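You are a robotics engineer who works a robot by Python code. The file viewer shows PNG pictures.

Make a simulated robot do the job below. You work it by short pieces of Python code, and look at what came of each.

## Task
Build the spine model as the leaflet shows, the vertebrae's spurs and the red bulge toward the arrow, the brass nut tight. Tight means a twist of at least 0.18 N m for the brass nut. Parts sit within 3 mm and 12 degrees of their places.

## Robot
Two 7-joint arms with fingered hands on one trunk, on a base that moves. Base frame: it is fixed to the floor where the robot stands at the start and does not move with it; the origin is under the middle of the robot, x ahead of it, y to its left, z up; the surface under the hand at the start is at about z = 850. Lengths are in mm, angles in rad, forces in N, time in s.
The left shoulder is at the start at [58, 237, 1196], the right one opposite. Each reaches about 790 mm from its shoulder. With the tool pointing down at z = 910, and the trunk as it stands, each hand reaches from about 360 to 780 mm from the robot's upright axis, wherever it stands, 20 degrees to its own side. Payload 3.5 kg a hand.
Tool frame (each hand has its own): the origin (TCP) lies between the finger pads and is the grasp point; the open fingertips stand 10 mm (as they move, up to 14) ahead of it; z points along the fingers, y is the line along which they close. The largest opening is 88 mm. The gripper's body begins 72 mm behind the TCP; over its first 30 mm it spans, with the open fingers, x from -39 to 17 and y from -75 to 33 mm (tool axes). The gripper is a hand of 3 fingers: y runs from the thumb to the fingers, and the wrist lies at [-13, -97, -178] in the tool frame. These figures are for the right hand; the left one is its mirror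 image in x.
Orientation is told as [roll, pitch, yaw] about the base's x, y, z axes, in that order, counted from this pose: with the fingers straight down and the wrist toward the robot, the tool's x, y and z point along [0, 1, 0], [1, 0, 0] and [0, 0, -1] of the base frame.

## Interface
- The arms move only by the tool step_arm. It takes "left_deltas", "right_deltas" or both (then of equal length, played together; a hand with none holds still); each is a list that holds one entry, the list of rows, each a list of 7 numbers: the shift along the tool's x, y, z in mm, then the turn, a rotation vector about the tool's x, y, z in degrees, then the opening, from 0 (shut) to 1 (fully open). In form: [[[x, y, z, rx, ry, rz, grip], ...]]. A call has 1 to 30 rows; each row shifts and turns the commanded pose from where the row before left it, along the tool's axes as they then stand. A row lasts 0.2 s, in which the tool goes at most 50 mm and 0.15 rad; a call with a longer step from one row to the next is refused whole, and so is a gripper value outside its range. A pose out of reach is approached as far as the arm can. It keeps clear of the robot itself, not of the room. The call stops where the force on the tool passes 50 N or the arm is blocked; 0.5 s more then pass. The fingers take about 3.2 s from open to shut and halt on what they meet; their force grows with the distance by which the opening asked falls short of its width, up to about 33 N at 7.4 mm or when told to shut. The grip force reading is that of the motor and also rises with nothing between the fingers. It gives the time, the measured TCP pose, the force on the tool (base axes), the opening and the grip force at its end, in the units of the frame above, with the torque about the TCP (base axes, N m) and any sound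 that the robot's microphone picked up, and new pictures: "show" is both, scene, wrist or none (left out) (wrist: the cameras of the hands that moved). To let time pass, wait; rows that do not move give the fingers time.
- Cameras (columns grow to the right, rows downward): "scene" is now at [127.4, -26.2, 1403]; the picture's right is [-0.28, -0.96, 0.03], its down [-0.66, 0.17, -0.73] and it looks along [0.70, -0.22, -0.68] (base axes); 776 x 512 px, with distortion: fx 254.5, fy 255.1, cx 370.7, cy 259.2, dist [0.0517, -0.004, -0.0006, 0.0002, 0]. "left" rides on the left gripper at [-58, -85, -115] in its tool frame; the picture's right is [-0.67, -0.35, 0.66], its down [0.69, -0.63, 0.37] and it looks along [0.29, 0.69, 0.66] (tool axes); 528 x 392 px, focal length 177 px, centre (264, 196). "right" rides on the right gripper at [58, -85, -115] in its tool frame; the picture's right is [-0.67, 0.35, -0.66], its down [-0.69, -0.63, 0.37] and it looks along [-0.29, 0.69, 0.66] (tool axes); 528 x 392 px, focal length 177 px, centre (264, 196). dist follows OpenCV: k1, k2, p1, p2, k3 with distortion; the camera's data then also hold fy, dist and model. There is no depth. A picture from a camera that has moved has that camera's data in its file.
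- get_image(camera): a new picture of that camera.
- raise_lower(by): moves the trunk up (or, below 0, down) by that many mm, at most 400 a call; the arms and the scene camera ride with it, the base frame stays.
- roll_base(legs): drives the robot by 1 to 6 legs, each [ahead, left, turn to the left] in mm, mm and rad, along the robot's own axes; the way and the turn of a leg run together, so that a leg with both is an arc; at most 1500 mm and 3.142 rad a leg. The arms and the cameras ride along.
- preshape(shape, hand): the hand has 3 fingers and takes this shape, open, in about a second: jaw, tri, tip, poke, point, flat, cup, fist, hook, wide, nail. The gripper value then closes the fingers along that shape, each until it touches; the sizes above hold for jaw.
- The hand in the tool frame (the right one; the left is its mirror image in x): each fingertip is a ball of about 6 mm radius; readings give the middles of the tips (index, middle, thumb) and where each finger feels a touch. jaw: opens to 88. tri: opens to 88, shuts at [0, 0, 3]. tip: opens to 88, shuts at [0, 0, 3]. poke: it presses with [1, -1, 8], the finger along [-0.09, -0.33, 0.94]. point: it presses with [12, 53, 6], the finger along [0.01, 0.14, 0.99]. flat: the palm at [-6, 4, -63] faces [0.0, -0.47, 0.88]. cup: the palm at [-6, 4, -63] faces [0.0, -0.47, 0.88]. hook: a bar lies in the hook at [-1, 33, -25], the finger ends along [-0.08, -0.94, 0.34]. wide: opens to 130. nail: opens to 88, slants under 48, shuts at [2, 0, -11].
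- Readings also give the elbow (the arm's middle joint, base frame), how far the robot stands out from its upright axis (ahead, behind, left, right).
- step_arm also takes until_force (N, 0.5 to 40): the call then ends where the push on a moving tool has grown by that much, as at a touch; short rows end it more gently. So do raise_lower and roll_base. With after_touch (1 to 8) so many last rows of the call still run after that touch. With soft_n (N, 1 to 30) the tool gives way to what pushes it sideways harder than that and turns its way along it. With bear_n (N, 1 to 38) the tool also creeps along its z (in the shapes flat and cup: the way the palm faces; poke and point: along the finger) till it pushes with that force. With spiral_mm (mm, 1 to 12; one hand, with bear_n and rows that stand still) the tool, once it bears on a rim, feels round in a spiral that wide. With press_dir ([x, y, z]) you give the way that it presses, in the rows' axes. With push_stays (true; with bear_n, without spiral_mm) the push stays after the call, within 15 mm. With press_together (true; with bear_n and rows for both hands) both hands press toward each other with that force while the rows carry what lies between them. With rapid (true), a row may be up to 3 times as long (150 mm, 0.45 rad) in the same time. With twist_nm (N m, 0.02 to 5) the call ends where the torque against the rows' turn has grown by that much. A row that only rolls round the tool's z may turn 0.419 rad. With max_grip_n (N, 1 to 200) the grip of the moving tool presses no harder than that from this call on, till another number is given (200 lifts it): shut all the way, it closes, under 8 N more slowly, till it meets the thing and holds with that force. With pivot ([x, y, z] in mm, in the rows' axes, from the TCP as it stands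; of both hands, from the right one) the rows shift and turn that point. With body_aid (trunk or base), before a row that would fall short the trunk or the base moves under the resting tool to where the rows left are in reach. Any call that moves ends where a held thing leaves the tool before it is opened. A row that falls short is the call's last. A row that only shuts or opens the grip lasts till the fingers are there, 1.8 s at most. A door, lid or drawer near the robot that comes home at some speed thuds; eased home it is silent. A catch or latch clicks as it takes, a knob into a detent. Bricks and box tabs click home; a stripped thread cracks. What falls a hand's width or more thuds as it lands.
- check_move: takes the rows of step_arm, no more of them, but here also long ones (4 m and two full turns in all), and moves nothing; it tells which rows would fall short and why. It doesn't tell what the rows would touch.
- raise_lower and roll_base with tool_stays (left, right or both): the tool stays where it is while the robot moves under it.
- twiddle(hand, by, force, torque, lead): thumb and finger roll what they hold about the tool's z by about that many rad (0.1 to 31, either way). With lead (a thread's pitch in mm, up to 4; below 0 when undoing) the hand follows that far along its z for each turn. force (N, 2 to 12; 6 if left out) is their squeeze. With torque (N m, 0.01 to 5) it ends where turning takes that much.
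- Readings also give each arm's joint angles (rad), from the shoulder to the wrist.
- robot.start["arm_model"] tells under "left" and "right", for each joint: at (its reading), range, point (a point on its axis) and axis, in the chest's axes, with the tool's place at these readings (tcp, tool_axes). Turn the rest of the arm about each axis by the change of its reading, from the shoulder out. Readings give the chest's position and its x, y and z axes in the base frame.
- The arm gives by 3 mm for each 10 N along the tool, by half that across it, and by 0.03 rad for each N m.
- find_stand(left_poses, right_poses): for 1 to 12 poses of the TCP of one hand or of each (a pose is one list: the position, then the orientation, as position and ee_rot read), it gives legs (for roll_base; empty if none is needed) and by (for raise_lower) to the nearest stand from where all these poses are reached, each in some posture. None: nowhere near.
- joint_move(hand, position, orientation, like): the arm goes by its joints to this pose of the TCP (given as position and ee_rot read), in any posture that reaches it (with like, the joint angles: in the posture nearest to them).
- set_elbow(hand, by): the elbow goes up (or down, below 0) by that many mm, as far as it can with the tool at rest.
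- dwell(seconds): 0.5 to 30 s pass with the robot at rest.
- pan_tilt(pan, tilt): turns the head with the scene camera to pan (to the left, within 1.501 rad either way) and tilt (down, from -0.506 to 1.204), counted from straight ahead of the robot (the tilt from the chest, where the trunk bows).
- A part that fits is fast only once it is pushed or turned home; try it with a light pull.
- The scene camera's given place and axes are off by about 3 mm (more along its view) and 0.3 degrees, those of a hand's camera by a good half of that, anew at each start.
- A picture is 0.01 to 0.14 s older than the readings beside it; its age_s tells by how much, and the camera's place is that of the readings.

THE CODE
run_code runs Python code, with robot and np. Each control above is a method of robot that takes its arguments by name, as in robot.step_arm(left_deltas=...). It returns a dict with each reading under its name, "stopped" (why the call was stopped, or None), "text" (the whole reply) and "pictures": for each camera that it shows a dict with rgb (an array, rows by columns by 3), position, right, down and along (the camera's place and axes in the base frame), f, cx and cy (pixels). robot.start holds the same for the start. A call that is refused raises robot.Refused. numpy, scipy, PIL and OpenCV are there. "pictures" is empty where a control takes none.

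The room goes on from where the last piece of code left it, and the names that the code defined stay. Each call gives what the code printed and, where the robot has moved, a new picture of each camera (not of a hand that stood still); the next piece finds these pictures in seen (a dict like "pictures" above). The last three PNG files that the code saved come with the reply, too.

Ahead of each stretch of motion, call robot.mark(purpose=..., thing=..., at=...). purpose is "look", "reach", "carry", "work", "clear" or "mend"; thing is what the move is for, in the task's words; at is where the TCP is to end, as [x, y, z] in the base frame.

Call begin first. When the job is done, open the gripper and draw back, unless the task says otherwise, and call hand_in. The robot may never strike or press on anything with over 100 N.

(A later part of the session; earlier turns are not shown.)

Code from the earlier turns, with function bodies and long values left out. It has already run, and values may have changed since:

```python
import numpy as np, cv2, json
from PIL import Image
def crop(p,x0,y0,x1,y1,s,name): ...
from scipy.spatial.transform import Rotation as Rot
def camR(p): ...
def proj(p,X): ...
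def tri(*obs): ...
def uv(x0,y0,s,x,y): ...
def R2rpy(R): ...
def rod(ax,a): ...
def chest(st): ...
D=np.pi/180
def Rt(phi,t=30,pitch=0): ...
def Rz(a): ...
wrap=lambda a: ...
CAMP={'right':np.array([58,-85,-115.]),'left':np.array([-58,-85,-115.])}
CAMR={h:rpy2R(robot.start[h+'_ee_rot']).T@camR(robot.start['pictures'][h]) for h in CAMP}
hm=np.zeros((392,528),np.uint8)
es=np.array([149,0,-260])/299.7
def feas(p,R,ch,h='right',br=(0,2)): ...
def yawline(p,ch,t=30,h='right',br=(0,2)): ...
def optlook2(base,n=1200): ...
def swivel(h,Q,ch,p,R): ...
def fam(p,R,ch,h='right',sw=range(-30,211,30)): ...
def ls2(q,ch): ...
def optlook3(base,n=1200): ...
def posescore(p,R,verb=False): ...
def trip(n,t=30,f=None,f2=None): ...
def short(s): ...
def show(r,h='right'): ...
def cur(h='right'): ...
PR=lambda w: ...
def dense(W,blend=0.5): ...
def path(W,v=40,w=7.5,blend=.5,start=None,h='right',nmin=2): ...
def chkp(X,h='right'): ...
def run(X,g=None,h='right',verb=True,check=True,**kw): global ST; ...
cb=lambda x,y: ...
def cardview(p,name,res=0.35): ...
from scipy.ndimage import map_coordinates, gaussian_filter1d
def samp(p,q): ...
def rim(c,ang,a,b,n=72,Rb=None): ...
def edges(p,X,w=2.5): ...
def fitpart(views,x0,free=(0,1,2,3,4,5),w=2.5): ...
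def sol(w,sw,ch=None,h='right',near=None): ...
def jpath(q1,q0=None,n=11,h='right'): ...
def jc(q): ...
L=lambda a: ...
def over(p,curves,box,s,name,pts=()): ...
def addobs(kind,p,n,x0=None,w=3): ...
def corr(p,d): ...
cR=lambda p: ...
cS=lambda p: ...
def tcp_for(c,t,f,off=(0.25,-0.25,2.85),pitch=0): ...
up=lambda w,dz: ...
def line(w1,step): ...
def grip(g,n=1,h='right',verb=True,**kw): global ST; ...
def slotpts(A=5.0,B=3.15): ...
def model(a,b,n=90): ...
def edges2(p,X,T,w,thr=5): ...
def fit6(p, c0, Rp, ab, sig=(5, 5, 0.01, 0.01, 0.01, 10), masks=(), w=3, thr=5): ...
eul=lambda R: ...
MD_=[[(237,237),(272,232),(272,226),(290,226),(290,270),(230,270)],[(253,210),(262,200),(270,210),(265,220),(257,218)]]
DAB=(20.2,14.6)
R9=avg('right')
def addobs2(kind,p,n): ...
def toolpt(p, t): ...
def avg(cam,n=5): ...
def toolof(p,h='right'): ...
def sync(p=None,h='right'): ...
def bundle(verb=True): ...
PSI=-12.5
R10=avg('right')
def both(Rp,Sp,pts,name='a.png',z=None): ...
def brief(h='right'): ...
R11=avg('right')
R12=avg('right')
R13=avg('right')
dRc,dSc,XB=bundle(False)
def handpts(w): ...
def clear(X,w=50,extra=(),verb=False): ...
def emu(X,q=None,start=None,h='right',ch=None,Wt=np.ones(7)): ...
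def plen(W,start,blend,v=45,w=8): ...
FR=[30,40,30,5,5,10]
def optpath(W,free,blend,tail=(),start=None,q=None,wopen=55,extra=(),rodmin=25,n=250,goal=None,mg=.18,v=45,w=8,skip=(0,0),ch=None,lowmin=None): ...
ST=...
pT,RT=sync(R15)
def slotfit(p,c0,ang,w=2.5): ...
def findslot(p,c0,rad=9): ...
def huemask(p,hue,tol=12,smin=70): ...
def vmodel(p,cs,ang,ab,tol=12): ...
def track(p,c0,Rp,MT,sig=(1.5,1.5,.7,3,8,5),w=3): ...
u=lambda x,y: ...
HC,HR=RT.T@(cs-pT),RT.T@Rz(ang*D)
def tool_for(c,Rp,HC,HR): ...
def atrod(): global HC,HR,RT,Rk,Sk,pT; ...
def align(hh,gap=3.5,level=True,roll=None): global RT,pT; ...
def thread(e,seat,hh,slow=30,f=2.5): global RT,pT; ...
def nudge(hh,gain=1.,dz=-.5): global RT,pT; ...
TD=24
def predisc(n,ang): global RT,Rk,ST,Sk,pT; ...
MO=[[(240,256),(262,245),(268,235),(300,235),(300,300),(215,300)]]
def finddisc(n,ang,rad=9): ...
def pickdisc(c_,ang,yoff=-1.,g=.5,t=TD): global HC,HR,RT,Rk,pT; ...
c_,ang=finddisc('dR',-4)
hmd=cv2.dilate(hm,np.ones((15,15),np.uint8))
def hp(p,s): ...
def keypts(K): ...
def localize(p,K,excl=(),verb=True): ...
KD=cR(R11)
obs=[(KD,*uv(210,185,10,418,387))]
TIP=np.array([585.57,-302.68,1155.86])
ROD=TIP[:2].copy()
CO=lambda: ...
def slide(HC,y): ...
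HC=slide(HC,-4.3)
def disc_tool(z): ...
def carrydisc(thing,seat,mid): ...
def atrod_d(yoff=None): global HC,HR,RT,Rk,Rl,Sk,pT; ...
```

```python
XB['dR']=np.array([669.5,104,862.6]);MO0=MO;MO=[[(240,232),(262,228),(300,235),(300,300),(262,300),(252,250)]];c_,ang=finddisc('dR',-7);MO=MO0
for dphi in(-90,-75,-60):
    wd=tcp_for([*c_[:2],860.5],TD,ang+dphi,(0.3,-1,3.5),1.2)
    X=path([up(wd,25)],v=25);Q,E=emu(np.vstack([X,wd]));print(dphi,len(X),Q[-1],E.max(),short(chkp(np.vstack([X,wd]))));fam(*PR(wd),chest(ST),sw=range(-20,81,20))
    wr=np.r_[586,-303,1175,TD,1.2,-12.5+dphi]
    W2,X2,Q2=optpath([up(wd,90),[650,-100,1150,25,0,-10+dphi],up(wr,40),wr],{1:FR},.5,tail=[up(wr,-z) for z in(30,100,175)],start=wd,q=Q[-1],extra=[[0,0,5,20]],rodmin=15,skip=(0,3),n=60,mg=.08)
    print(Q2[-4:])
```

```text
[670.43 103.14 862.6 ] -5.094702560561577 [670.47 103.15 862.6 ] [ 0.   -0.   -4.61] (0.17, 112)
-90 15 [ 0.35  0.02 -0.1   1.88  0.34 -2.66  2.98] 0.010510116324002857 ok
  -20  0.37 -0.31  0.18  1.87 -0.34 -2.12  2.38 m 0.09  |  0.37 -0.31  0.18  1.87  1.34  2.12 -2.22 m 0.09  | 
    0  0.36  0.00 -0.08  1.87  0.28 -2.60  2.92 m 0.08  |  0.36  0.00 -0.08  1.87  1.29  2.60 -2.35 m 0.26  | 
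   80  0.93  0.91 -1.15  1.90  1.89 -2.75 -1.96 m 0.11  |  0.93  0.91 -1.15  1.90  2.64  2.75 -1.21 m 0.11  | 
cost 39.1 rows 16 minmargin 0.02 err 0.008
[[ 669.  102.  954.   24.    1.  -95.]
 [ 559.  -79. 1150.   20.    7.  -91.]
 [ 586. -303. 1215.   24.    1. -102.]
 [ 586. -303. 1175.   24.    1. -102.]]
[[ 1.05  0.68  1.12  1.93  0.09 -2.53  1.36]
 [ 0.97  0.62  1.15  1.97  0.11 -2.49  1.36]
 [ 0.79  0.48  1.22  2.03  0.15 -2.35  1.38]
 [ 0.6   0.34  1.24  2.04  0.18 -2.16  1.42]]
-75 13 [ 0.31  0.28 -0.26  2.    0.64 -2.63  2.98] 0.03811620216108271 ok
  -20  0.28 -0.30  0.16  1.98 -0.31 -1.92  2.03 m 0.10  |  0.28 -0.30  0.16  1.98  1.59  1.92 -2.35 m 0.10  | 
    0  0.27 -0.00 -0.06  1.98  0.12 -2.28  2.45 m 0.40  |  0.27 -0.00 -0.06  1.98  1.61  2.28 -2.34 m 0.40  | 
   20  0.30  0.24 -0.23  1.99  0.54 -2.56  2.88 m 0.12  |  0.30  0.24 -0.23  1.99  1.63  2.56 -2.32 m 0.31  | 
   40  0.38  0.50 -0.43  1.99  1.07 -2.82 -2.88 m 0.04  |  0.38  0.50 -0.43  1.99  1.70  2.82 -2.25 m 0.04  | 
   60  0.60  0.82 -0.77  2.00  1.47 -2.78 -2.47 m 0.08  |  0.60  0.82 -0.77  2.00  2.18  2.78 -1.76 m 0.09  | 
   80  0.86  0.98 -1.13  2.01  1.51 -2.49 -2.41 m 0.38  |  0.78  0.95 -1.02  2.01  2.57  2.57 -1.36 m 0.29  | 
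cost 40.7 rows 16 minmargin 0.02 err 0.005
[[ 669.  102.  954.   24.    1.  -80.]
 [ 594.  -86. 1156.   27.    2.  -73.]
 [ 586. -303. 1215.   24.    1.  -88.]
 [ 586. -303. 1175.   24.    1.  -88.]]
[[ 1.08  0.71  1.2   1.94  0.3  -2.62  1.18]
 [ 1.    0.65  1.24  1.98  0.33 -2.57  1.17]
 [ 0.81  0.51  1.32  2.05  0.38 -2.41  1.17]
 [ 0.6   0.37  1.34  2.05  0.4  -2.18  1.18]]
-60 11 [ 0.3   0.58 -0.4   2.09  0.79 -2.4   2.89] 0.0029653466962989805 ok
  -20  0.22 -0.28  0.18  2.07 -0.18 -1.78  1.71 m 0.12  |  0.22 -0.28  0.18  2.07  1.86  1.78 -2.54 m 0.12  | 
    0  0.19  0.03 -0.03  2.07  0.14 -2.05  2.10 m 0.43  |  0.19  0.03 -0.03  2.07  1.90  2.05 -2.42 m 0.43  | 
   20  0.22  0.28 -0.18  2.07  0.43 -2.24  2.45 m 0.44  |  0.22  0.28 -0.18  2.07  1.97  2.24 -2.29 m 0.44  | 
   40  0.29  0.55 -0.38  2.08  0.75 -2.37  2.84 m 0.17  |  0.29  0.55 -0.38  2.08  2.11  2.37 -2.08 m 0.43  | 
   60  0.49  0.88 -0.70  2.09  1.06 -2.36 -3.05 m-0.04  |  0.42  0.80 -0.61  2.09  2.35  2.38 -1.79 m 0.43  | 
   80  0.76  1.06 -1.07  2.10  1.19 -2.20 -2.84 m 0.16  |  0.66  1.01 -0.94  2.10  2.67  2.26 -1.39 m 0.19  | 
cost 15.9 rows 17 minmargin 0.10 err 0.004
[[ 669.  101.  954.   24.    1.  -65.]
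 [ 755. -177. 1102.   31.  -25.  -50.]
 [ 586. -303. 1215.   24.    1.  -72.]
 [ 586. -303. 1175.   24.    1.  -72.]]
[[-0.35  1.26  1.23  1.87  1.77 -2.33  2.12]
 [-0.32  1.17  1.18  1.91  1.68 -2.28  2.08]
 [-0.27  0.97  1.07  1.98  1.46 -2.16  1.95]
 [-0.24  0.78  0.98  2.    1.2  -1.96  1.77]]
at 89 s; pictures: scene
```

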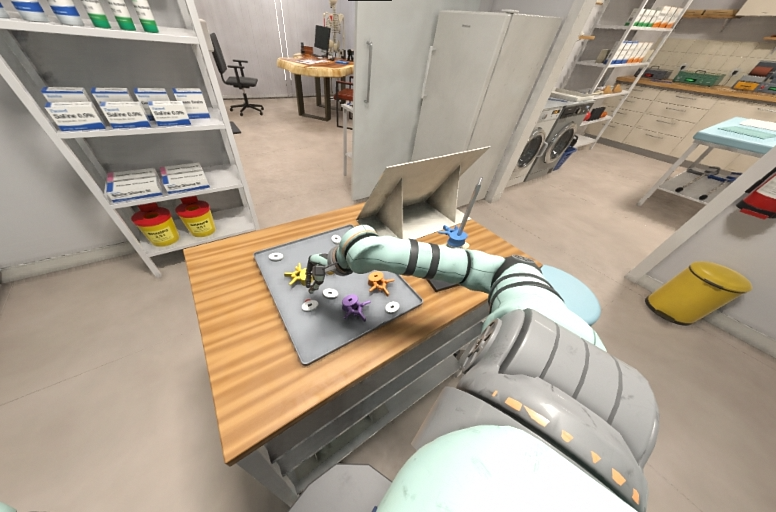

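```python
def pickdisc(c_,ang,yoff=-1.,g=.5,t=TD,dphi=0,pre=None):
    global Rk,pT,RT,HC,HR
    w=tcp_for([*c_[:2],860.5],t,ang+dphi,(0.3,yoff,3.5),1.2)
    if pre:
        X=path([up(w,pre+25),up(w,pre)],v=12,w=6.5);run(X,g=g,verb=False);brief()
        Rk=avg('right',3);pT,RT=sync(Rk);c_=findslot(cR(Rk),c_,7);w=tcp_for([*c_[:2],860.5],t,ang+dphi,(0.3,yoff,3.5),1.2);print(c_)
    c0=cur();d=w-c0;zs=[-d[2]]
    while zs[-1]>-3.5:zs.append(zs[-1]-(min(4.5,2*len(zs),zs[-1]-2.5) if zs[-1]>4 else 1.2))
    X=[np.r_[(c0+d*min(1,(i+1)/3))[:2],w[2]+z,(c0+d*min(1,(i+1)/3))[3:]] for i,z in enumerate(zs[1:])]
    run(np.array(X),g=g,until_force=2.2,verb=False);brief()
    Rk=avg('right',3);pT,RT=sync(Rk);c2=findslot(cR(Rk),np.r_[c_[:2],pT[2]-1.9]);o=RT.T@(c2-[0,0,2]-pT);print('disc in tool',o,ST['right_fingertips'])
    if abs(o[0]-.3)>2.5 or abs(o[1]-yoff)>3 or pT[2]>867:print('OFF');return
    grip(0,2,max_grip_n=7,verb=False);brief();print(ST['right_fingertips'])
    Rk=avg('right');pT,RT=sync(Rk);cs,a1,_=slotfit(cR(Rk),findslot(cR(Rk),np.r_[c_[:2],pT[2]-2]),ang)
    c2,R_,e,U=fit6(cR(Rk),cs,Rz(a1*D),DAB,masks=MD_,w=2);HC,HR=RT.T@(c2-pT),RT.T@R_;print(cs,a1,c2,eul(R_),e,'HC',HC)
    over(cR(Rk),[U],(205,175,305,275),8,'a.png')
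robot.mark(purpose='mend',thing='disc with the red bulge',at=[669,102,864])
pickdisc(c_,ang,g=.6,dphi=-45,pre=14)
```

```text
None | t 92.2 [670.1  102.   877.2   24.12   1.15 -49.9 ] F [1.0, 0.3, -0.3] None T [-0.01, 0.01, -0.01] w 55.1 gf 0.0 touch None q [0.281, 0.759, -0.41, 2.18, 0.805, -2.117, 2.628] {}
[670.36 105.14 862.6 ]
stopped in row 7 (right hand): the force on the tool changed by as much as was asked; the commanded pose now lies on the row's line, as far along as the tool got | t 94.0 [670.4  102.1  865.    23.66   1.09 -49.39] F [-0.4, 0.0, -0.6] None T [0.02, 0.01, -0.02] w 55.1 gf 0.0 touch None q [0.274, 0.764, -0.435, 2.154, 0.764, -2.059, 2.608] {}
disc in tool [-0.08 -1.77  4.27] [[-1.0, 31.8, 3.8], [-7.5, -3.5, -40.0], [-0.1, -32.9, 3.3]]
None | t 96.0 [670.3  102.2  865.    23.66   1.09 -49.39] F [-0.2, 0.8, 0.2] [0.16, -0.02, 0.36] T [-0.01, 0.01, -0.02] w 31.8 gf 3.0 touch [[0.0, 15.4, 2.6], None, [1.6, -17.8, 2.8]] q [0.274, 0.764, -0.435, 2.154, 0.764, -2.059, 2.608] {}
[[-0.5, 19.4, 2.2], [-7.1, -2.8, -45.1], [0.1, -22.6, 0.9]]
[670.83 104.05 862.66] -8.338191899724627 [671.07 104.19 862.67] [-0.  -0.  -8.2] (0.19, 69) HC [ 0.8  -1.44  2.57]
at 96 s; pictures: scene, right, a.png
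```

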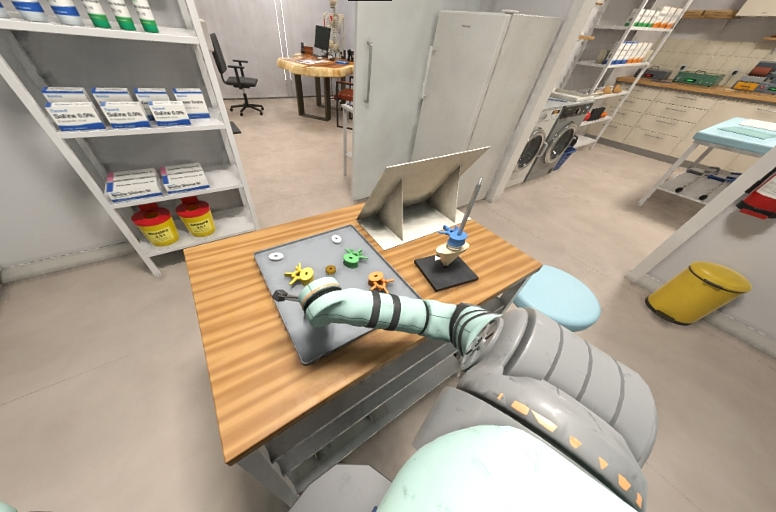

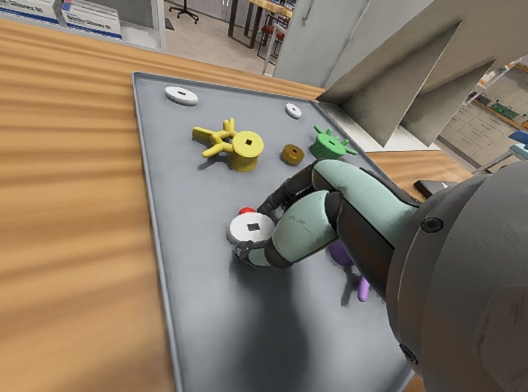

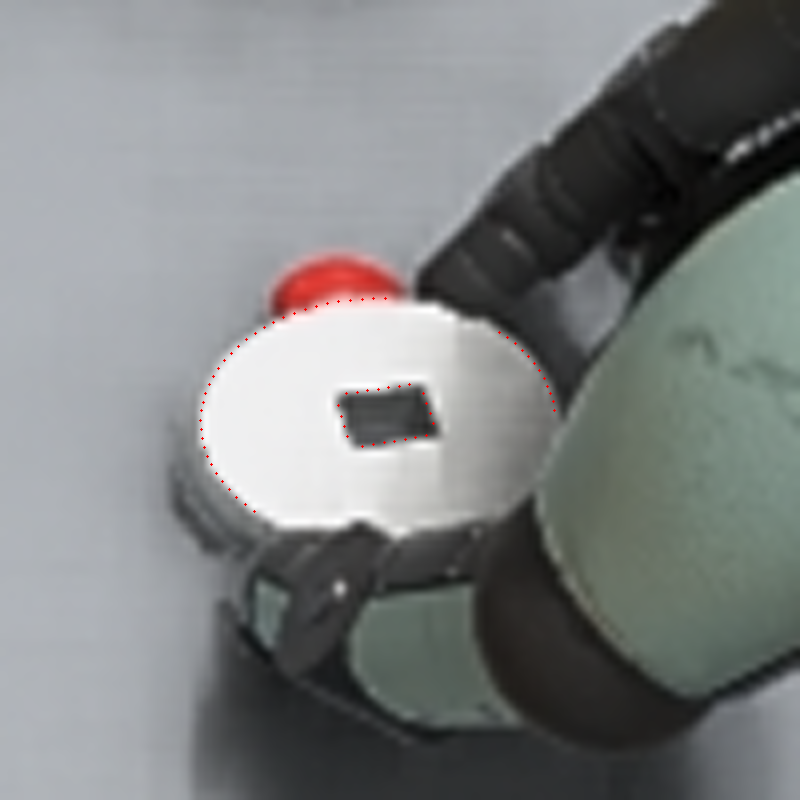

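```python
c0=cur();run(np.array([up(c0,-z) for z in(.8,1.6,2.4,2.4,2.4)]),verb=False);brief();print(ST['right_fingertips'])
Rk=avg('right');pT,RT=sync(Rk);crop(Rk,205,175,305,275,8,'a.png');print(pT)
```

```text
None | t 97.4 [670.9  101.1  864.6   23.78   0.86 -49.45] F [-0.3, -0.6, 3.9] [-0.24, -0.99, 4.24] T [-0.07, -0.06, -0.03] w 31.0 gf 6.9 touch [[-1.9, 18.0, 5.4], None, [1.1, -18.0, 2.9]] q [0.272, 0.764, -0.438, 2.15, 0.757, -2.056, 2.608] {}
[[-0.4, 18.7, 2.3], [-6.2, -3.3, -47.9], [0.1, -22.6, 0.9]]
[671.85 101.41 863.66]
at 97 s; pictures: scene, a.png
```

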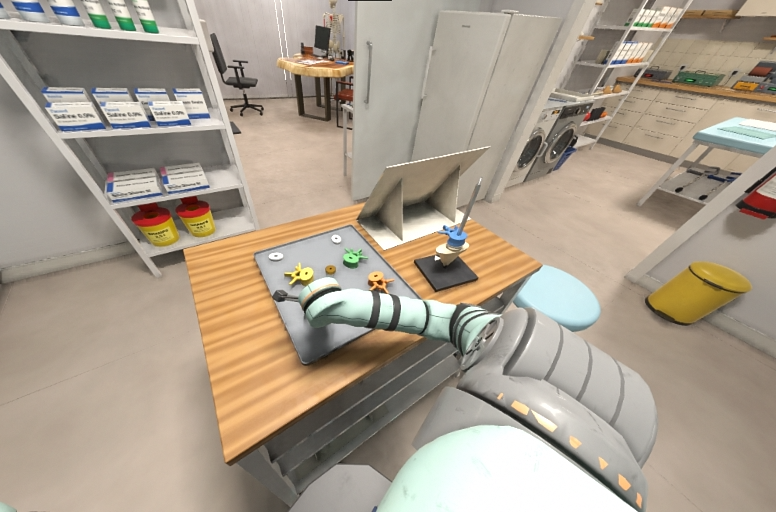

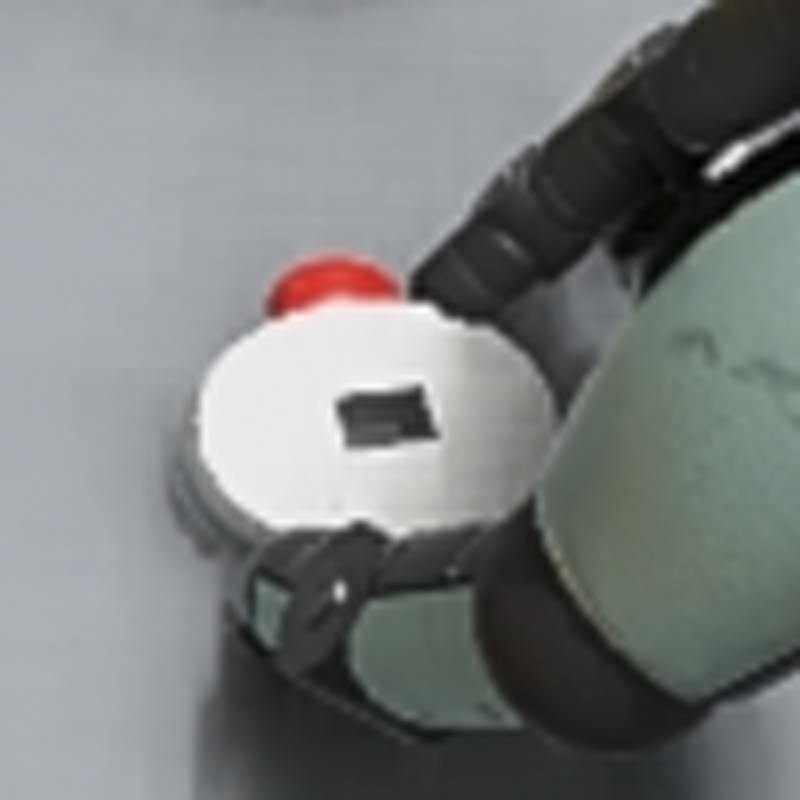

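```python
robot.mark(purpose='carry',thing='disc with the red bulge',at=[585,-305,1000])
c0=cur();run(np.array([up(c0,z) for z in(3,8,16,24,30)]),verb=False);brief();print(ST['right_fingertips'])
Rk=avg('right');pT,RT=sync(Rk);crop(Rk,205,175,305,275,8,'a.png');print(pT)
```

```text
None | t 98.8 [669.7  101.4  892.    23.66   1.2  -49.39] F [-0.5, -0.2, -0.1] None T [0.0, 0.03, -0.02] w 31.2 gf 2.6 touch [[-0.6, 15.8, 3.1], None, [1.5, -18.4, 2.9]] q [0.29, 0.737, -0.365, 2.206, 0.859, -2.189, 2.615] {}
[[0.2, 19.9, 2.9], [-6.9, -3.7, -45.5], [0.1, -22.6, 0.9]]
[669.63 101.55 892.29]
at 99 s; pictures: scene, right, a.png
```

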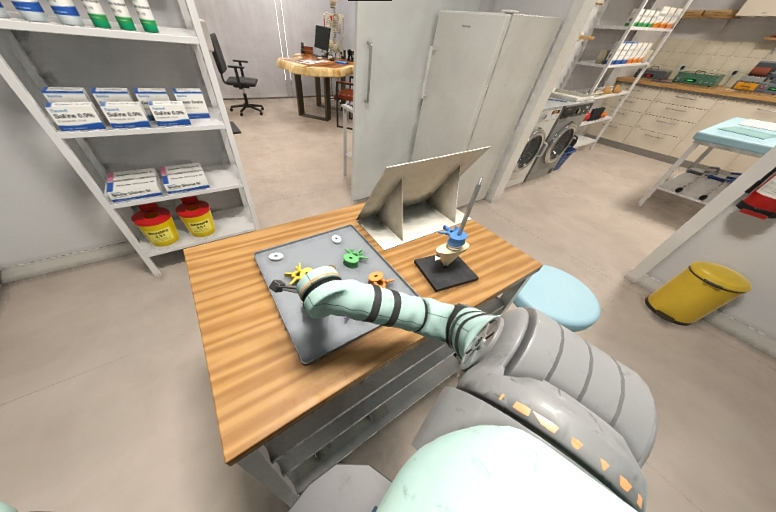

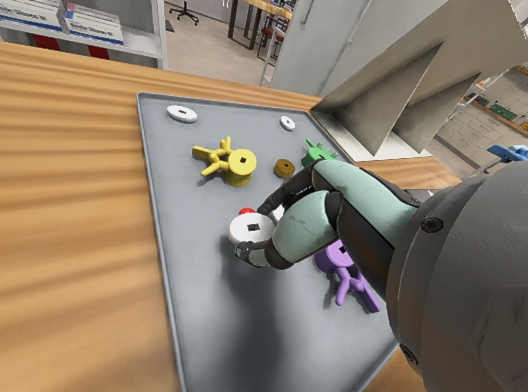

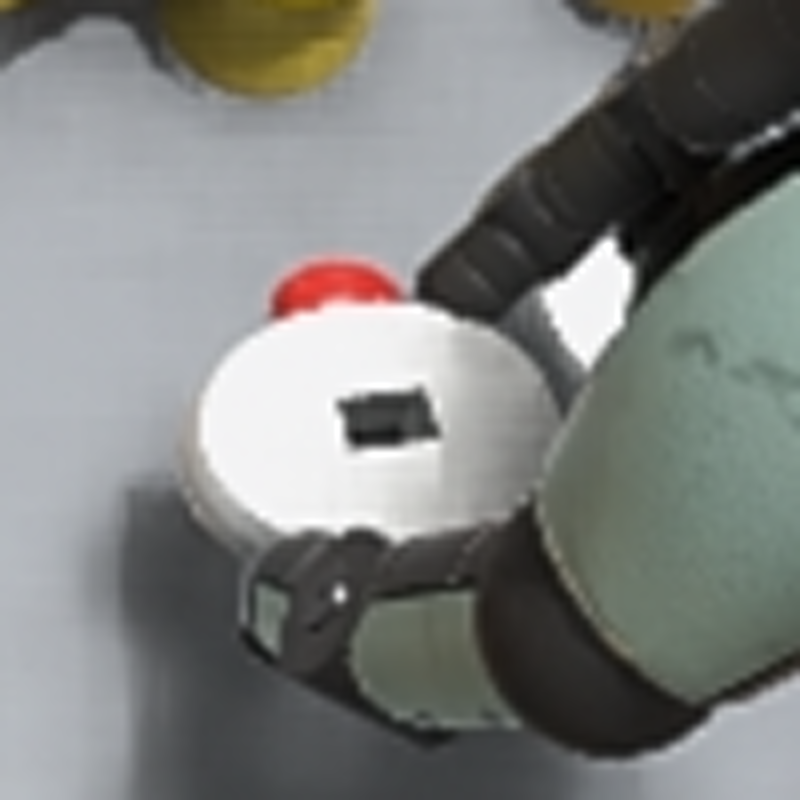

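```python
def atrod_d():
    global Rk,Sk,pT,RT,HC,HR,Rl
    Rk=avg('right');Sk=avg('scene');pT,RT=sync(Rk);Rl,sh=localize(cR(Rk),KD);RT=camR(Rl)@camR(cR(Rk)).T@RT;pT=Rl['position']-RT@CO()
    c_,R_,e,U=fit6(Rl,pT+RT@HC,RT@HR,DAB,sig=(1,1,.3,2.5,2.5,3),masks=MD_,w=2,thr=12)
    HC,HR=RT.T@(c_-pT),RT.T@R_
    print('top',c_-TIP,'bottom',c_+R_@[0,0,-8.2]-TIP,eul(R_),e,'HC',HC,ST['right_fingertips']);u,v=proj(cS(Sk),c_)[0].astype(int)
    Image.fromarray(np.hstack([over(Rl,[U],(205,185,295,285),8,None,[c_,TIP,TIP-[0,0,100]]),over(cS(Sk),[],(u-30,v-25,u+30,v+25),16,None,[c_,TIP,TIP-[0,0,14]])])).save('a.png')
HC=np.array([.7,-1.5,3.0])
if carrydisc('disc with the red bulge',990,[690,-100,1130,24,0,-45]) and not ST['stopped']:atrod_d()
```

```text
cost 13.0 rows 19 minmargin 0.18 err 0.004
[[ 670.  102.  982.   24.    1.  -49.]
 [ 695.  -98. 1047.   32.    1.  -54.]
 [ 593. -295. 1217.   24.    1.  -54.]
 [ 585. -305. 1175.   24.    1.  -54.]]
[[-0.01  1.16  1.25  1.76  1.88 -2.54  1.77]
 [ 0.03  1.06  1.24  1.81  1.8  -2.52  1.71]
 [ 0.11  0.84  1.24  1.88  1.6  -2.47  1.52]
 [ 0.16  0.6   1.27  1.9   1.29 -2.24  1.18]]
card 112 rod [348, 348, 342, 319, 290, 259, 228, 197, 167, 138, 110, 85, 63, 48, 39, 28, 22, 17, 10] low [882, 897, 923, 953, 974, 989, 1001, 1013, 1027, 1043, 1061, 1079, 1099, 1120, 1140, 1160, 1177, 1172, 1162]
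None | t 103.1 [ 583.2  -303.8  1177.8    24.18    0.97  -53.51] F [0.8, 0.3, 0.5] None T [-0.01, 0.04, -0.02] w 28.6 gf 3.0 touch [[-1.6, 15.2, 3.2], None, [1.1, -18.1, 3.4]] q [-0.098, 1.171, 1.274, 1.78, 1.874, -2.442, 1.745] {}
loc [ 0.27 -1.46  0.34 -0.01 -0.   -0.12] sd [0.43 0.35 0.31] shift at TCP [ 1.06 -0.77  0.71] n 17400
top [-0.76  0.82 18.64] bottom [-0.64  0.48 10.45] [ -2.03  -1.51 -16.5 ] (0.1, 58) HC [ 0.72 -2.03  2.82] [[-0.3, 20.7, 4.3], [-7.3, -2.1, -49.3], [0.1, -23.0, 3.5]]
at 103 s; pictures: scene, right, a.png
```

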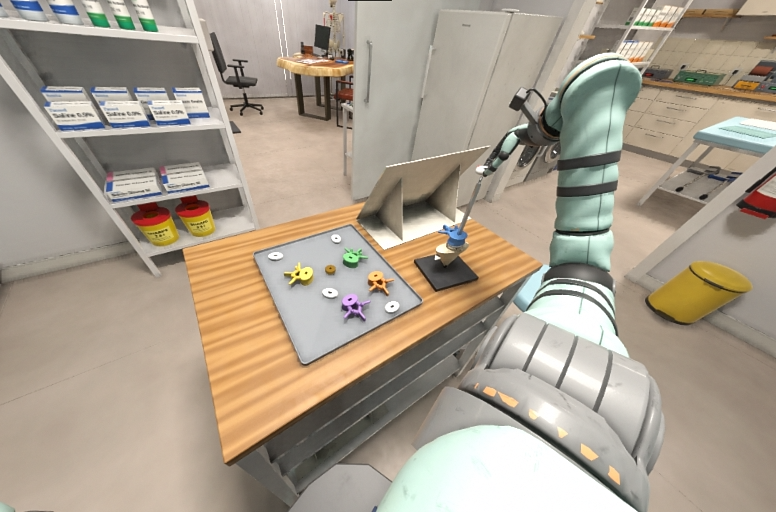

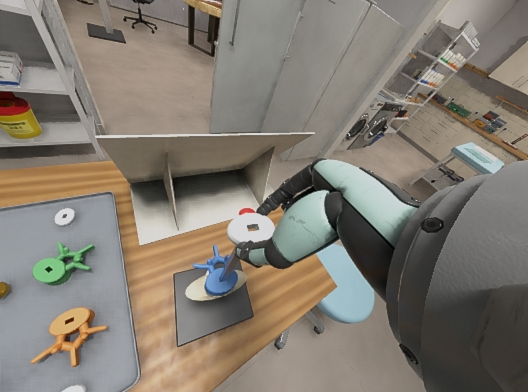

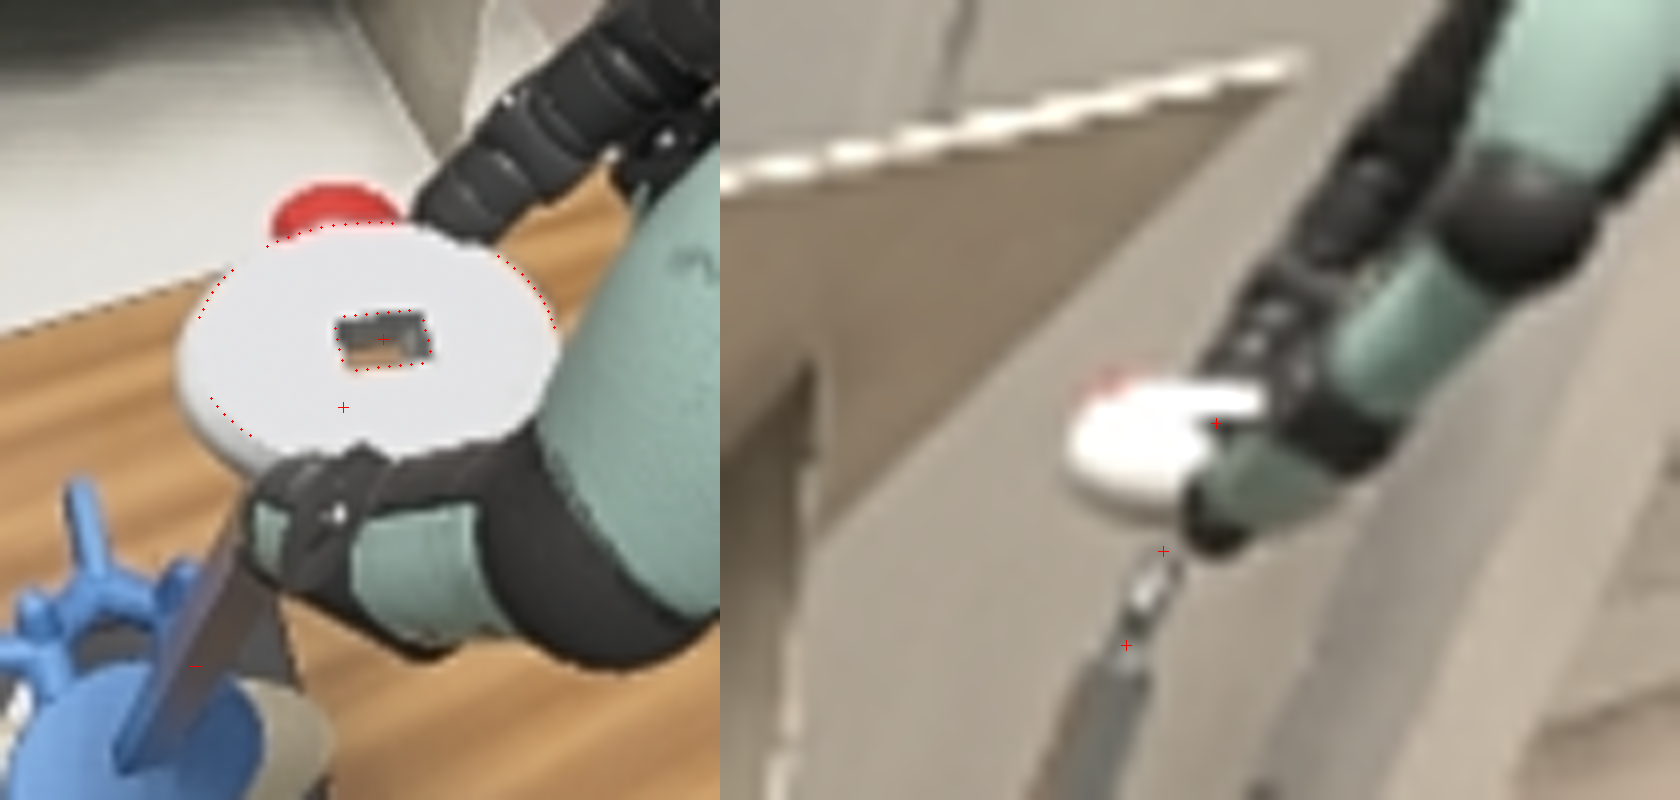

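```python
def thread(seat,hh,dyaw=0,drot=None,f=2.5,slow=None,e=None):
    global pT,RT
    bot=pT+RT@(HC+HR@[0,0,-hh]);e=bot-TIP if e is None else e;gap=bot[2]-TIP[2];dz=bot[2]-seat
    Rc=Rz(dyaw*D) if drot is None else drot;c0=cur();p0,R0_=PR(c0);lv=R0_@(HC+HR@[0,0,-hh])
    d=np.r_[(lv-Rc@lv)[:2]-e[:2],0,wrap(R2rpy(Rc@R0_)-c0[3:]*D)/D];slow=gap+(slow or 22)
    zs=[max(.3,min(1.5,gap/6)),max(.6,min(4,gap/2.5))]
    while zs[-1]<dz+4:
        z=zs[-1];zs.append(z+(1.6 if z>dz-4 else min(5,dz-3.9-z+1) if z>slow else min(2.8,dz-3.9-z+1)))
    X=[up(c0+d*min(1,(i+1)/2),-z)+np.r_[np.array([-.3,-.3])*z/190,0,0,0,0] for i,z in enumerate(zs)]
    run(np.array(X),until_force=f,verb=False);brief()
    pT,RT=sync();print('rows',len(zs),'bottom',pT+RT@(HC+HR@[0,0,-hh])-[*TIP[:2],0],'seat',seat)
def peek():
    global Rk,Sk,pT,RT
    Rk=avg('right',3);Sk=avg('scene',3);pT,RT=sync(Rk);u,v=proj(cS(Sk),pT)[0].astype(int)
    Image.fromarray(np.hstack([over(Rk,[],(190,170,310,280),6,None),over(Sk,[],(u-30,v-25,u+30,v+35),11,None)])).save('a.png')
thread(990,8.2,dyaw=3);peek()
```

```text
stopped in row 7 (right hand): the force on the tool changed by as much as was asked; the commanded pose now lies on the row's line, as far along as the tool got | t 104.9 [ 583.5  -304.6  1165.3    24.18    1.03  -50.88] F [-0.2, -0.2, -0.2] None T [0.01, 0.03, 0.01] w 28.7 gf 4.6 touch [[-0.8, 15.9, 3.2], None, [1.5, -17.9, 2.6]] q [-0.08, 1.138, 1.271, 1.772, 1.864, -2.423, 1.667] {}
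rows 46 bottom [  -2.29    0.05 1155.34] seat 990
at 105 s; pictures: scene, right, a.png
```

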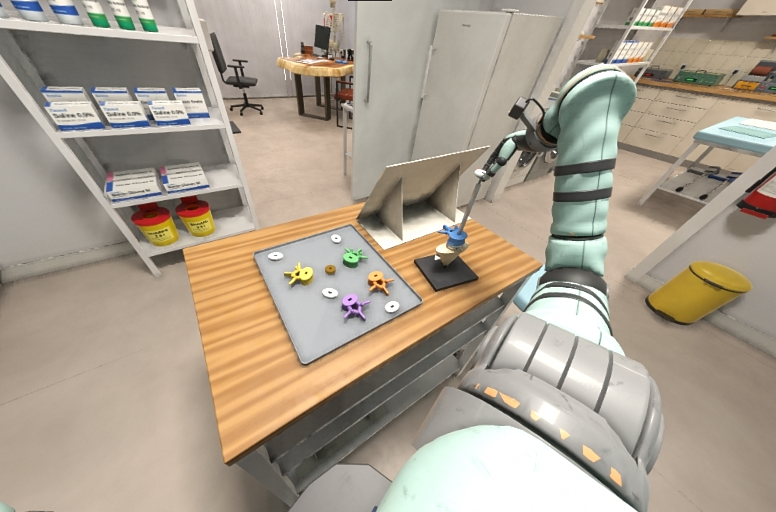

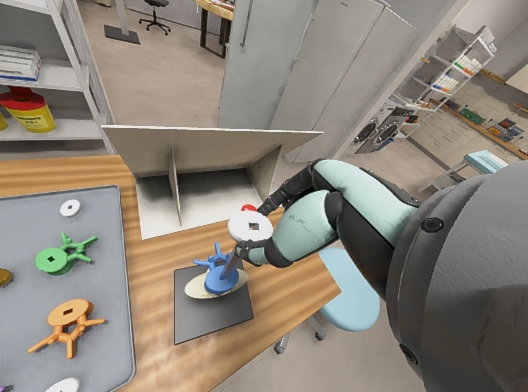

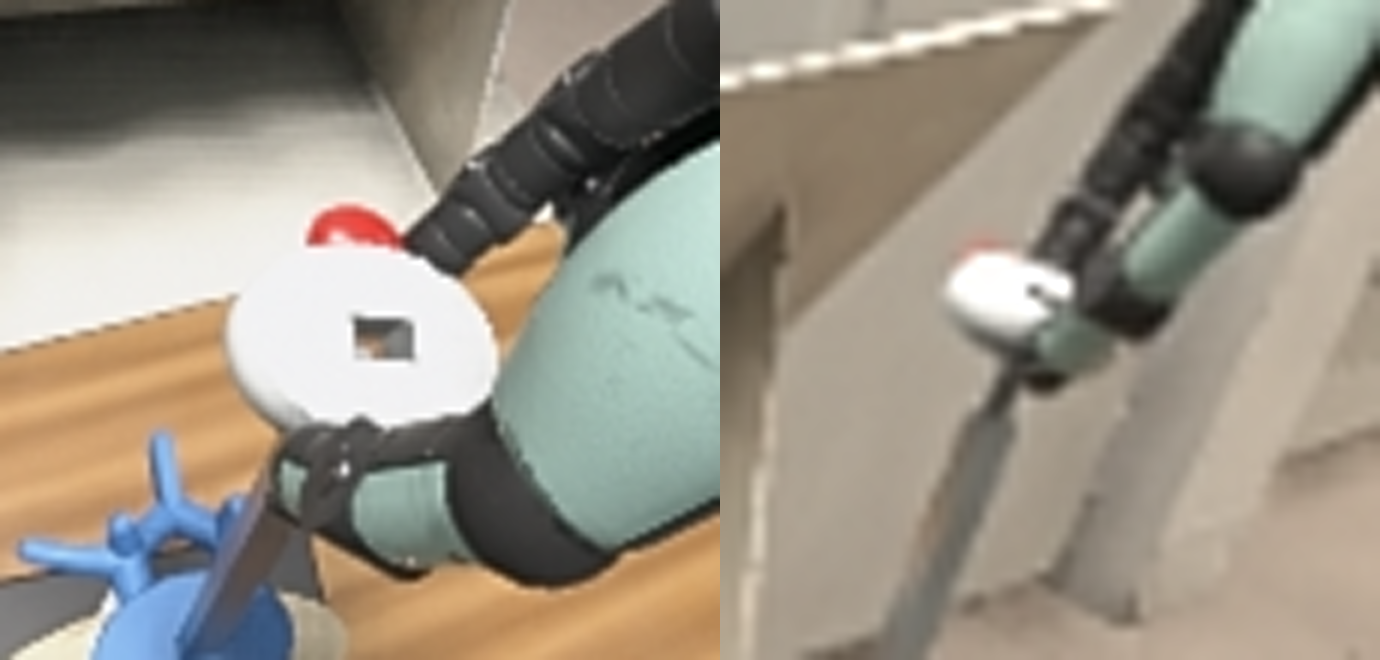

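```python
def loc(K=None):
    global Rk,Sk,pT,RT,Rl
    Rk=avg('right');Sk=avg('scene');pT,RT=sync(Rk);Rl,sh=localize(cR(Rk),K or KD,excl=[([600,-305,985],60)]);RT=camR(Rl)@camR(cR(Rk)).T@RT;pT=Rl['position']-RT@CO()
loc()
res=[]
for a_ in(8,14,20,26):
    Rr=rod([0,1,0],a_*D);pv=np.array([0,0,3.8]);c_,R_,e,U=fit6(Rl,pT+RT@(pv+Rr@(HC-pv)),RT@Rr@HR,DAB,sig=(1,1,.3,4,4,3),masks=MD_,w=2,thr=12)
    print(a_,'top',c_-TIP,'bottom',c_+R_@[0,0,-8.2]-TIP,eul(R_),e,Rot.from_matrix(RT.T@R_@HR.T).as_rotvec()/D);res.append((c_,R_,U))
c_,R_,U=res[1]
over(Rl,[U,np.array([TIP-[0,0,z] for z in range(0,170,10)])],(200,190,290,290),10,'a.png',[TIP])
```

```text
loc [-0.38 -0.77  2.06  0.04  0.04 -0.1 ] sd [0.39 0.3  0.27] shift at TCP [ 1.68 -1.06 -1.09] n 18483
8 top [0.56 0.37 6.76] bottom [ 2.23  0.27 -1.26] [  3.11 -11.35 -18.86] (0.1, 56) [-6.69  9.94  1.68]
14 top [-0.22 -1.94  6.79] bottom [ 1.78 -0.58 -1.05] [ 13.46 -10.79 -17.75] (0.12, 45) [ 0.19 18.04  2.19]
20 top [-0.26 -1.94  6.79] bottom [ 1.81 -0.6  -1.03] [ 13.57 -11.12 -18.23] (0.13, 46) [-0.24 18.33  2.45]
26 top [-0.21 -1.99  6.72] bottom [ 2.01 -0.59 -1.04] [ 14.18 -12.3  -17.64] (0.11, 44) [-0.37 19.46  1.47]
at 105 s; pictures: a.png
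```

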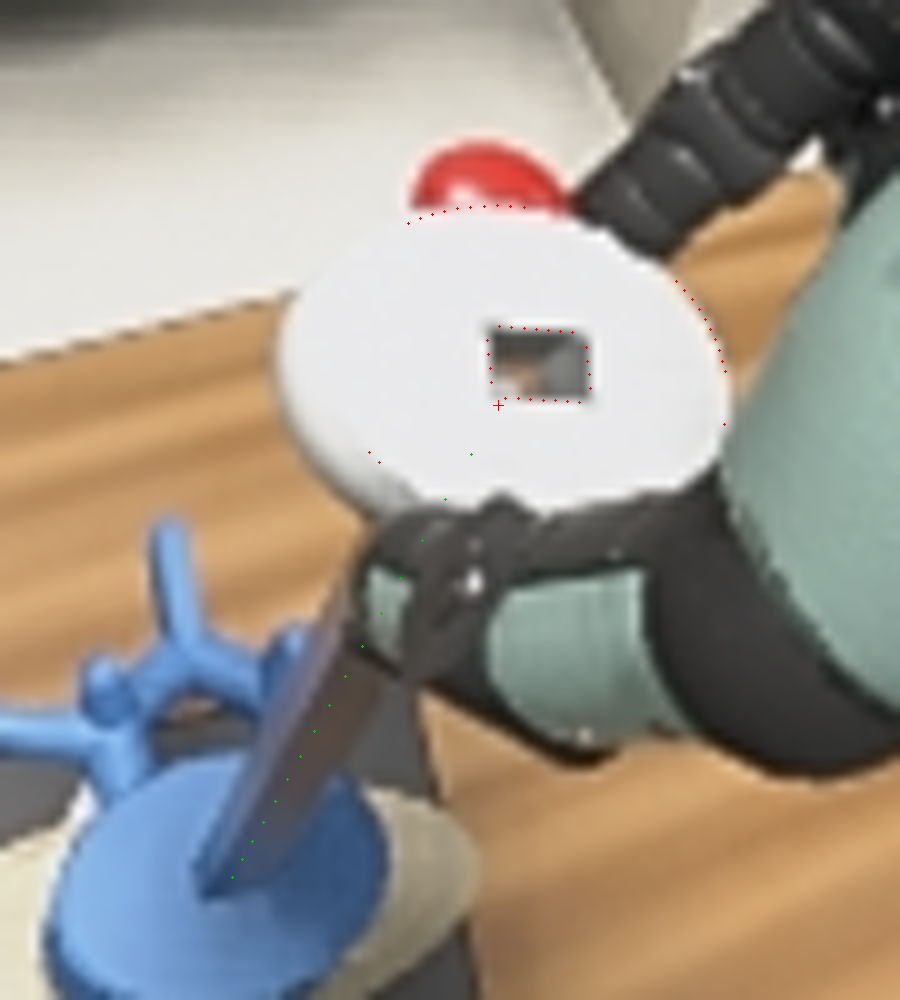

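```python
def rodstrip(p,z0,z1,hw=14,res=.1):
    o=p['position'];d=np.r_[TIP[:2]-o[:2],0];d/=np.linalg.norm(d);l=np.array([-d[1],d[0],0])
    zs=np.arange(z1,z0,-.25);ss=np.arange(hw,-hw,-res);Z,S_=np.meshgrid(zs,ss,indexing='ij')
    q=proj(p,np.r_[TIP[:2],0]+Z.ravel()[:,None]*[0,0,1]+S_.ravel()[:,None]*l).astype(np.float32)
    im=cv2.remap(p['rgbf'].astype(np.float32),q[:,0].reshape(Z.shape),q[:,1].reshape(Z.shape),cv2.INTER_CUBIC)
    return im,zs,ss,l
def rodoff(p,z0,z1,verb=True):
    im,zs,ss,l=rodstrip(p,z0,z1);ex=abs(l@Rz(PSI*D)[:,1])*4.7+abs(l@Rz(PSI*D)[:,0])*2.8
    g=np.minimum(np.linalg.norm(gaussian_filter1d(im,5,axis=1,order=1),axis=2),4).mean(0)
    a_=ss[np.argmax(g*(abs(ss-ex)<3.5))];b_=ss[np.argmax(g*(abs(ss+ex)<3.5))]
    if verb:print('  rod z %d-%d: left %.1f right %.1f centre %.2f width %.1f (expected %.1f) along'%(z0,z1,a_,b_,(a_+b_)/2,a_-b_,2*ex),l[:2])
    return (a_+b_)/2*l
def strips(ps,name='a.png'):
    ims=[]
    for p in ps:
        im=np.clip(rodstrip(p,960,1180)[0],0,255).astype(np.uint8);im[::8,140]=[255,0,0];im[::8,90]=[0,255,0];im[::8,190]=[0,255,0]
        for z in range(980,1180,20):cv2.putText(im,str(z),(0,(1180-z)*4),0,.4,(255,0,0))
        ims.append(im)
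    im=np.hstack(ims)
    if name:Image.fromarray(im).save(name)
    return im
K12=localize(cR(R12),KD)[0];K10=localize(cR(R10),KD)[0];K13=localize(cR(R13),KD)[0]
strips([KD,K10,K12,K13,Rl,cS(Sk)])
for p in(KD,K10,Rl):rodoff(p,1050,1085);rodoff(p,1005,1040)
rodoff(K12,1100,1130);rodoff(K13,1040,1100)
```

```text
loc [ 0.23 -1.4  -0.28 -0.03  0.21 -0.05] sd [0.18 0.19 0.13] shift at TCP [ 0.88 -0.38  1.24] n 47214
loc [-0.12 -0.97  1.75  0.05 -0.09 -0.11] sd [0.17 0.15 0.12] shift at TCP [ 1.94  0.46 -0.62] n 58359
loc [-0.38 -0.76 -0.21  0.05  0.07  0.03] sd [0.18 0.19 0.16] shift at TCP [0.47 0.45 0.65] n 36577
  rod z 1050-1085: left 5.5 right -4.9 centre 0.30 width 10.4 (expected 10.0) along [0.09 1.  ]
  rod z 1005-1040: left 5.8 right -4.6 centre 0.60 width 10.4 (expected 10.0) along [0.09 1.  ]
  rod z 1050-1085: left 5.4 right -5.0 centre 0.20 width 10.4 (expected 10.0) along [0.1 1. ]
  rod z 1005-1040: left 5.2 right -4.6 centre 0.30 width 9.8 (expected 10.0) along [0.1 1. ]
  rod z 1050-1085: left 2.4 right -5.0 centre -1.30 width 7.4 (expected 10.8) along [0.79 0.61]
  rod z 1005-1040: left 6.3 right -5.1 centre 0.60 width 11.4 (expected 10.8) along [0.79 0.61]
  rod z 1100-1130: left 5.4 right -4.5 centre 0.45 width 9.9 (expected 10.0) along [0.1 1. ]
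  rod z 1040-1100: left 5.0 right -5.6 centre -0.30 width 10.6 (expected 10.1) along [0.09 1.  ]
at 105 s; pictures: a.png
```

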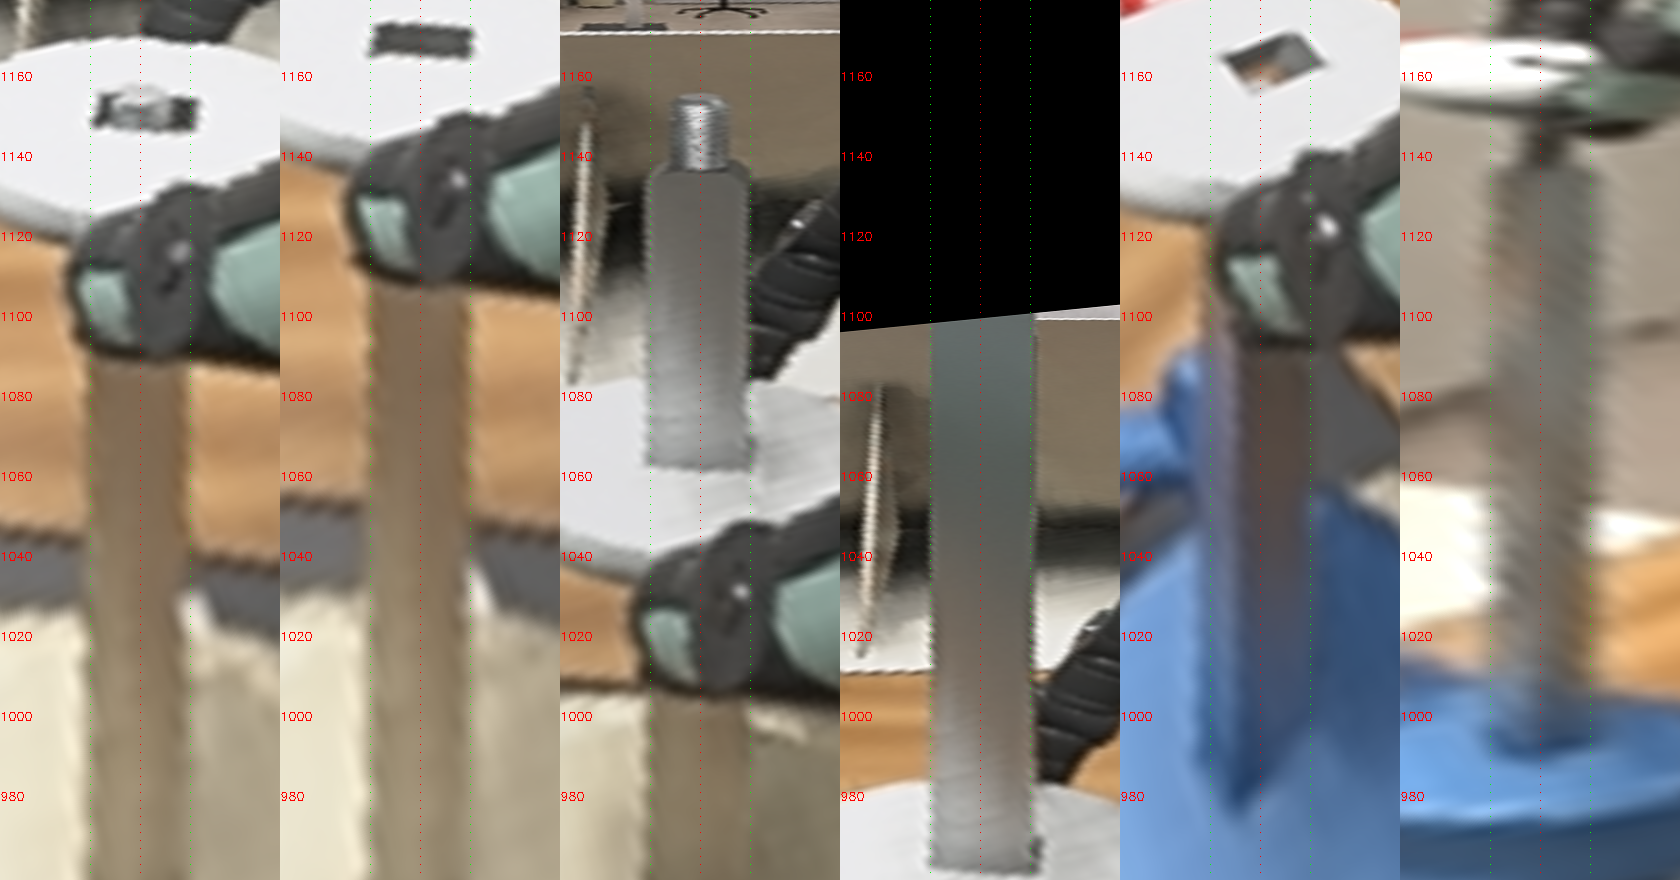

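```python
HC,HR=RT.T@(c_-pT),RT.T@R_
def about(Rc,shift,hh,n=3,**kw):
    c0=cur();p0,R0_=PR(c0);lv=R0_@(HC+HR@[0,0,-hh]);rv=Rot.from_matrix(Rc).as_rotvec();X=[]
    for s in np.arange(1,n+1)/n:
        Rs=Rot.from_rotvec(rv*s).as_matrix();X.append(np.r_[p0+lv-Rs@lv+np.array(shift)*s,c0[3:]+wrap(R2rpy(Rs@R0_)-c0[3:]*D)/D])
    return np.array(X)
Rc=Rz(3*D)@rod(RT[:,1],-15*D);print(eul(Rc@R_))
X=about(Rc,[-1.0,.8,0],8.2,4);print(emu(X)[0][-1],X[-1])
robot.mark(purpose='mend',thing='disc with the red bulge',at=L(X[-1,:3]))
run(X,verb=False);brief()
def look_d(sig=(1,1,.3,3,3,3)):
    global HC,HR
    loc();c_,R_,e,U=fit6(Rl,pT+RT@HC,RT@HR,DAB,sig=sig,masks=MD_,w=2,thr=12);HC,HR=RT.T@(c_-pT),RT.T@R_
    bo=c_+R_@[0,0,-8.2]-TIP;print('top',c_-TIP,'bottom',bo,'across/along',Rz(-PSI*D)@bo,eul(R_),e,'HC',HC,ST['right_fingertips'])
    Image.fromarray(np.hstack([over(Rl,[U],(205,185,295,295),8,None,[TIP]),strips([Rl,cS(Sk)],None)])).save('a.png')
look_d()
```

```text
[  0.93  -2.4  -13.  ]
[-0.16  1.26  1.17  1.75  1.9  -2.5   1.66] [ 584.22 -302.61 1166.42    9.2     1.16  -47.79]
None | t 106.7 [ 585.6  -300.4  1166.1     9.17    0.97  -47.96] F [0.5, 0.1, -0.7] None T [-0.03, 0.0, 0.01] w 30.1 gf 3.3 touch [[-1.2, 14.6, 2.9], None, [0.9, -17.7, 2.1]] q [-0.216, 1.278, 1.182, 1.754, 1.89, -2.431, 1.642] {}
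loc [-0.83 -0.96  0.22  0.2   0.07 -0.09] sd [0.47 0.45 0.35] shift at TCP [1.6  0.18 0.12] n 11625
top [0.44 3.39 7.68] bottom [ 0.91  3.33 -0.5 ] across/along [ 0.17  3.44 -0.5 ] [  0.54  -3.24 -17.42] (0.14, 53) HC [ 0.79 -1.32  2.35] [[-0.4, 19.0, 3.2], [-7.4, -3.2, -46.3], [0.2, -23.6, 2.7]]
at 107 s; pictures: scene, right, a.png
```

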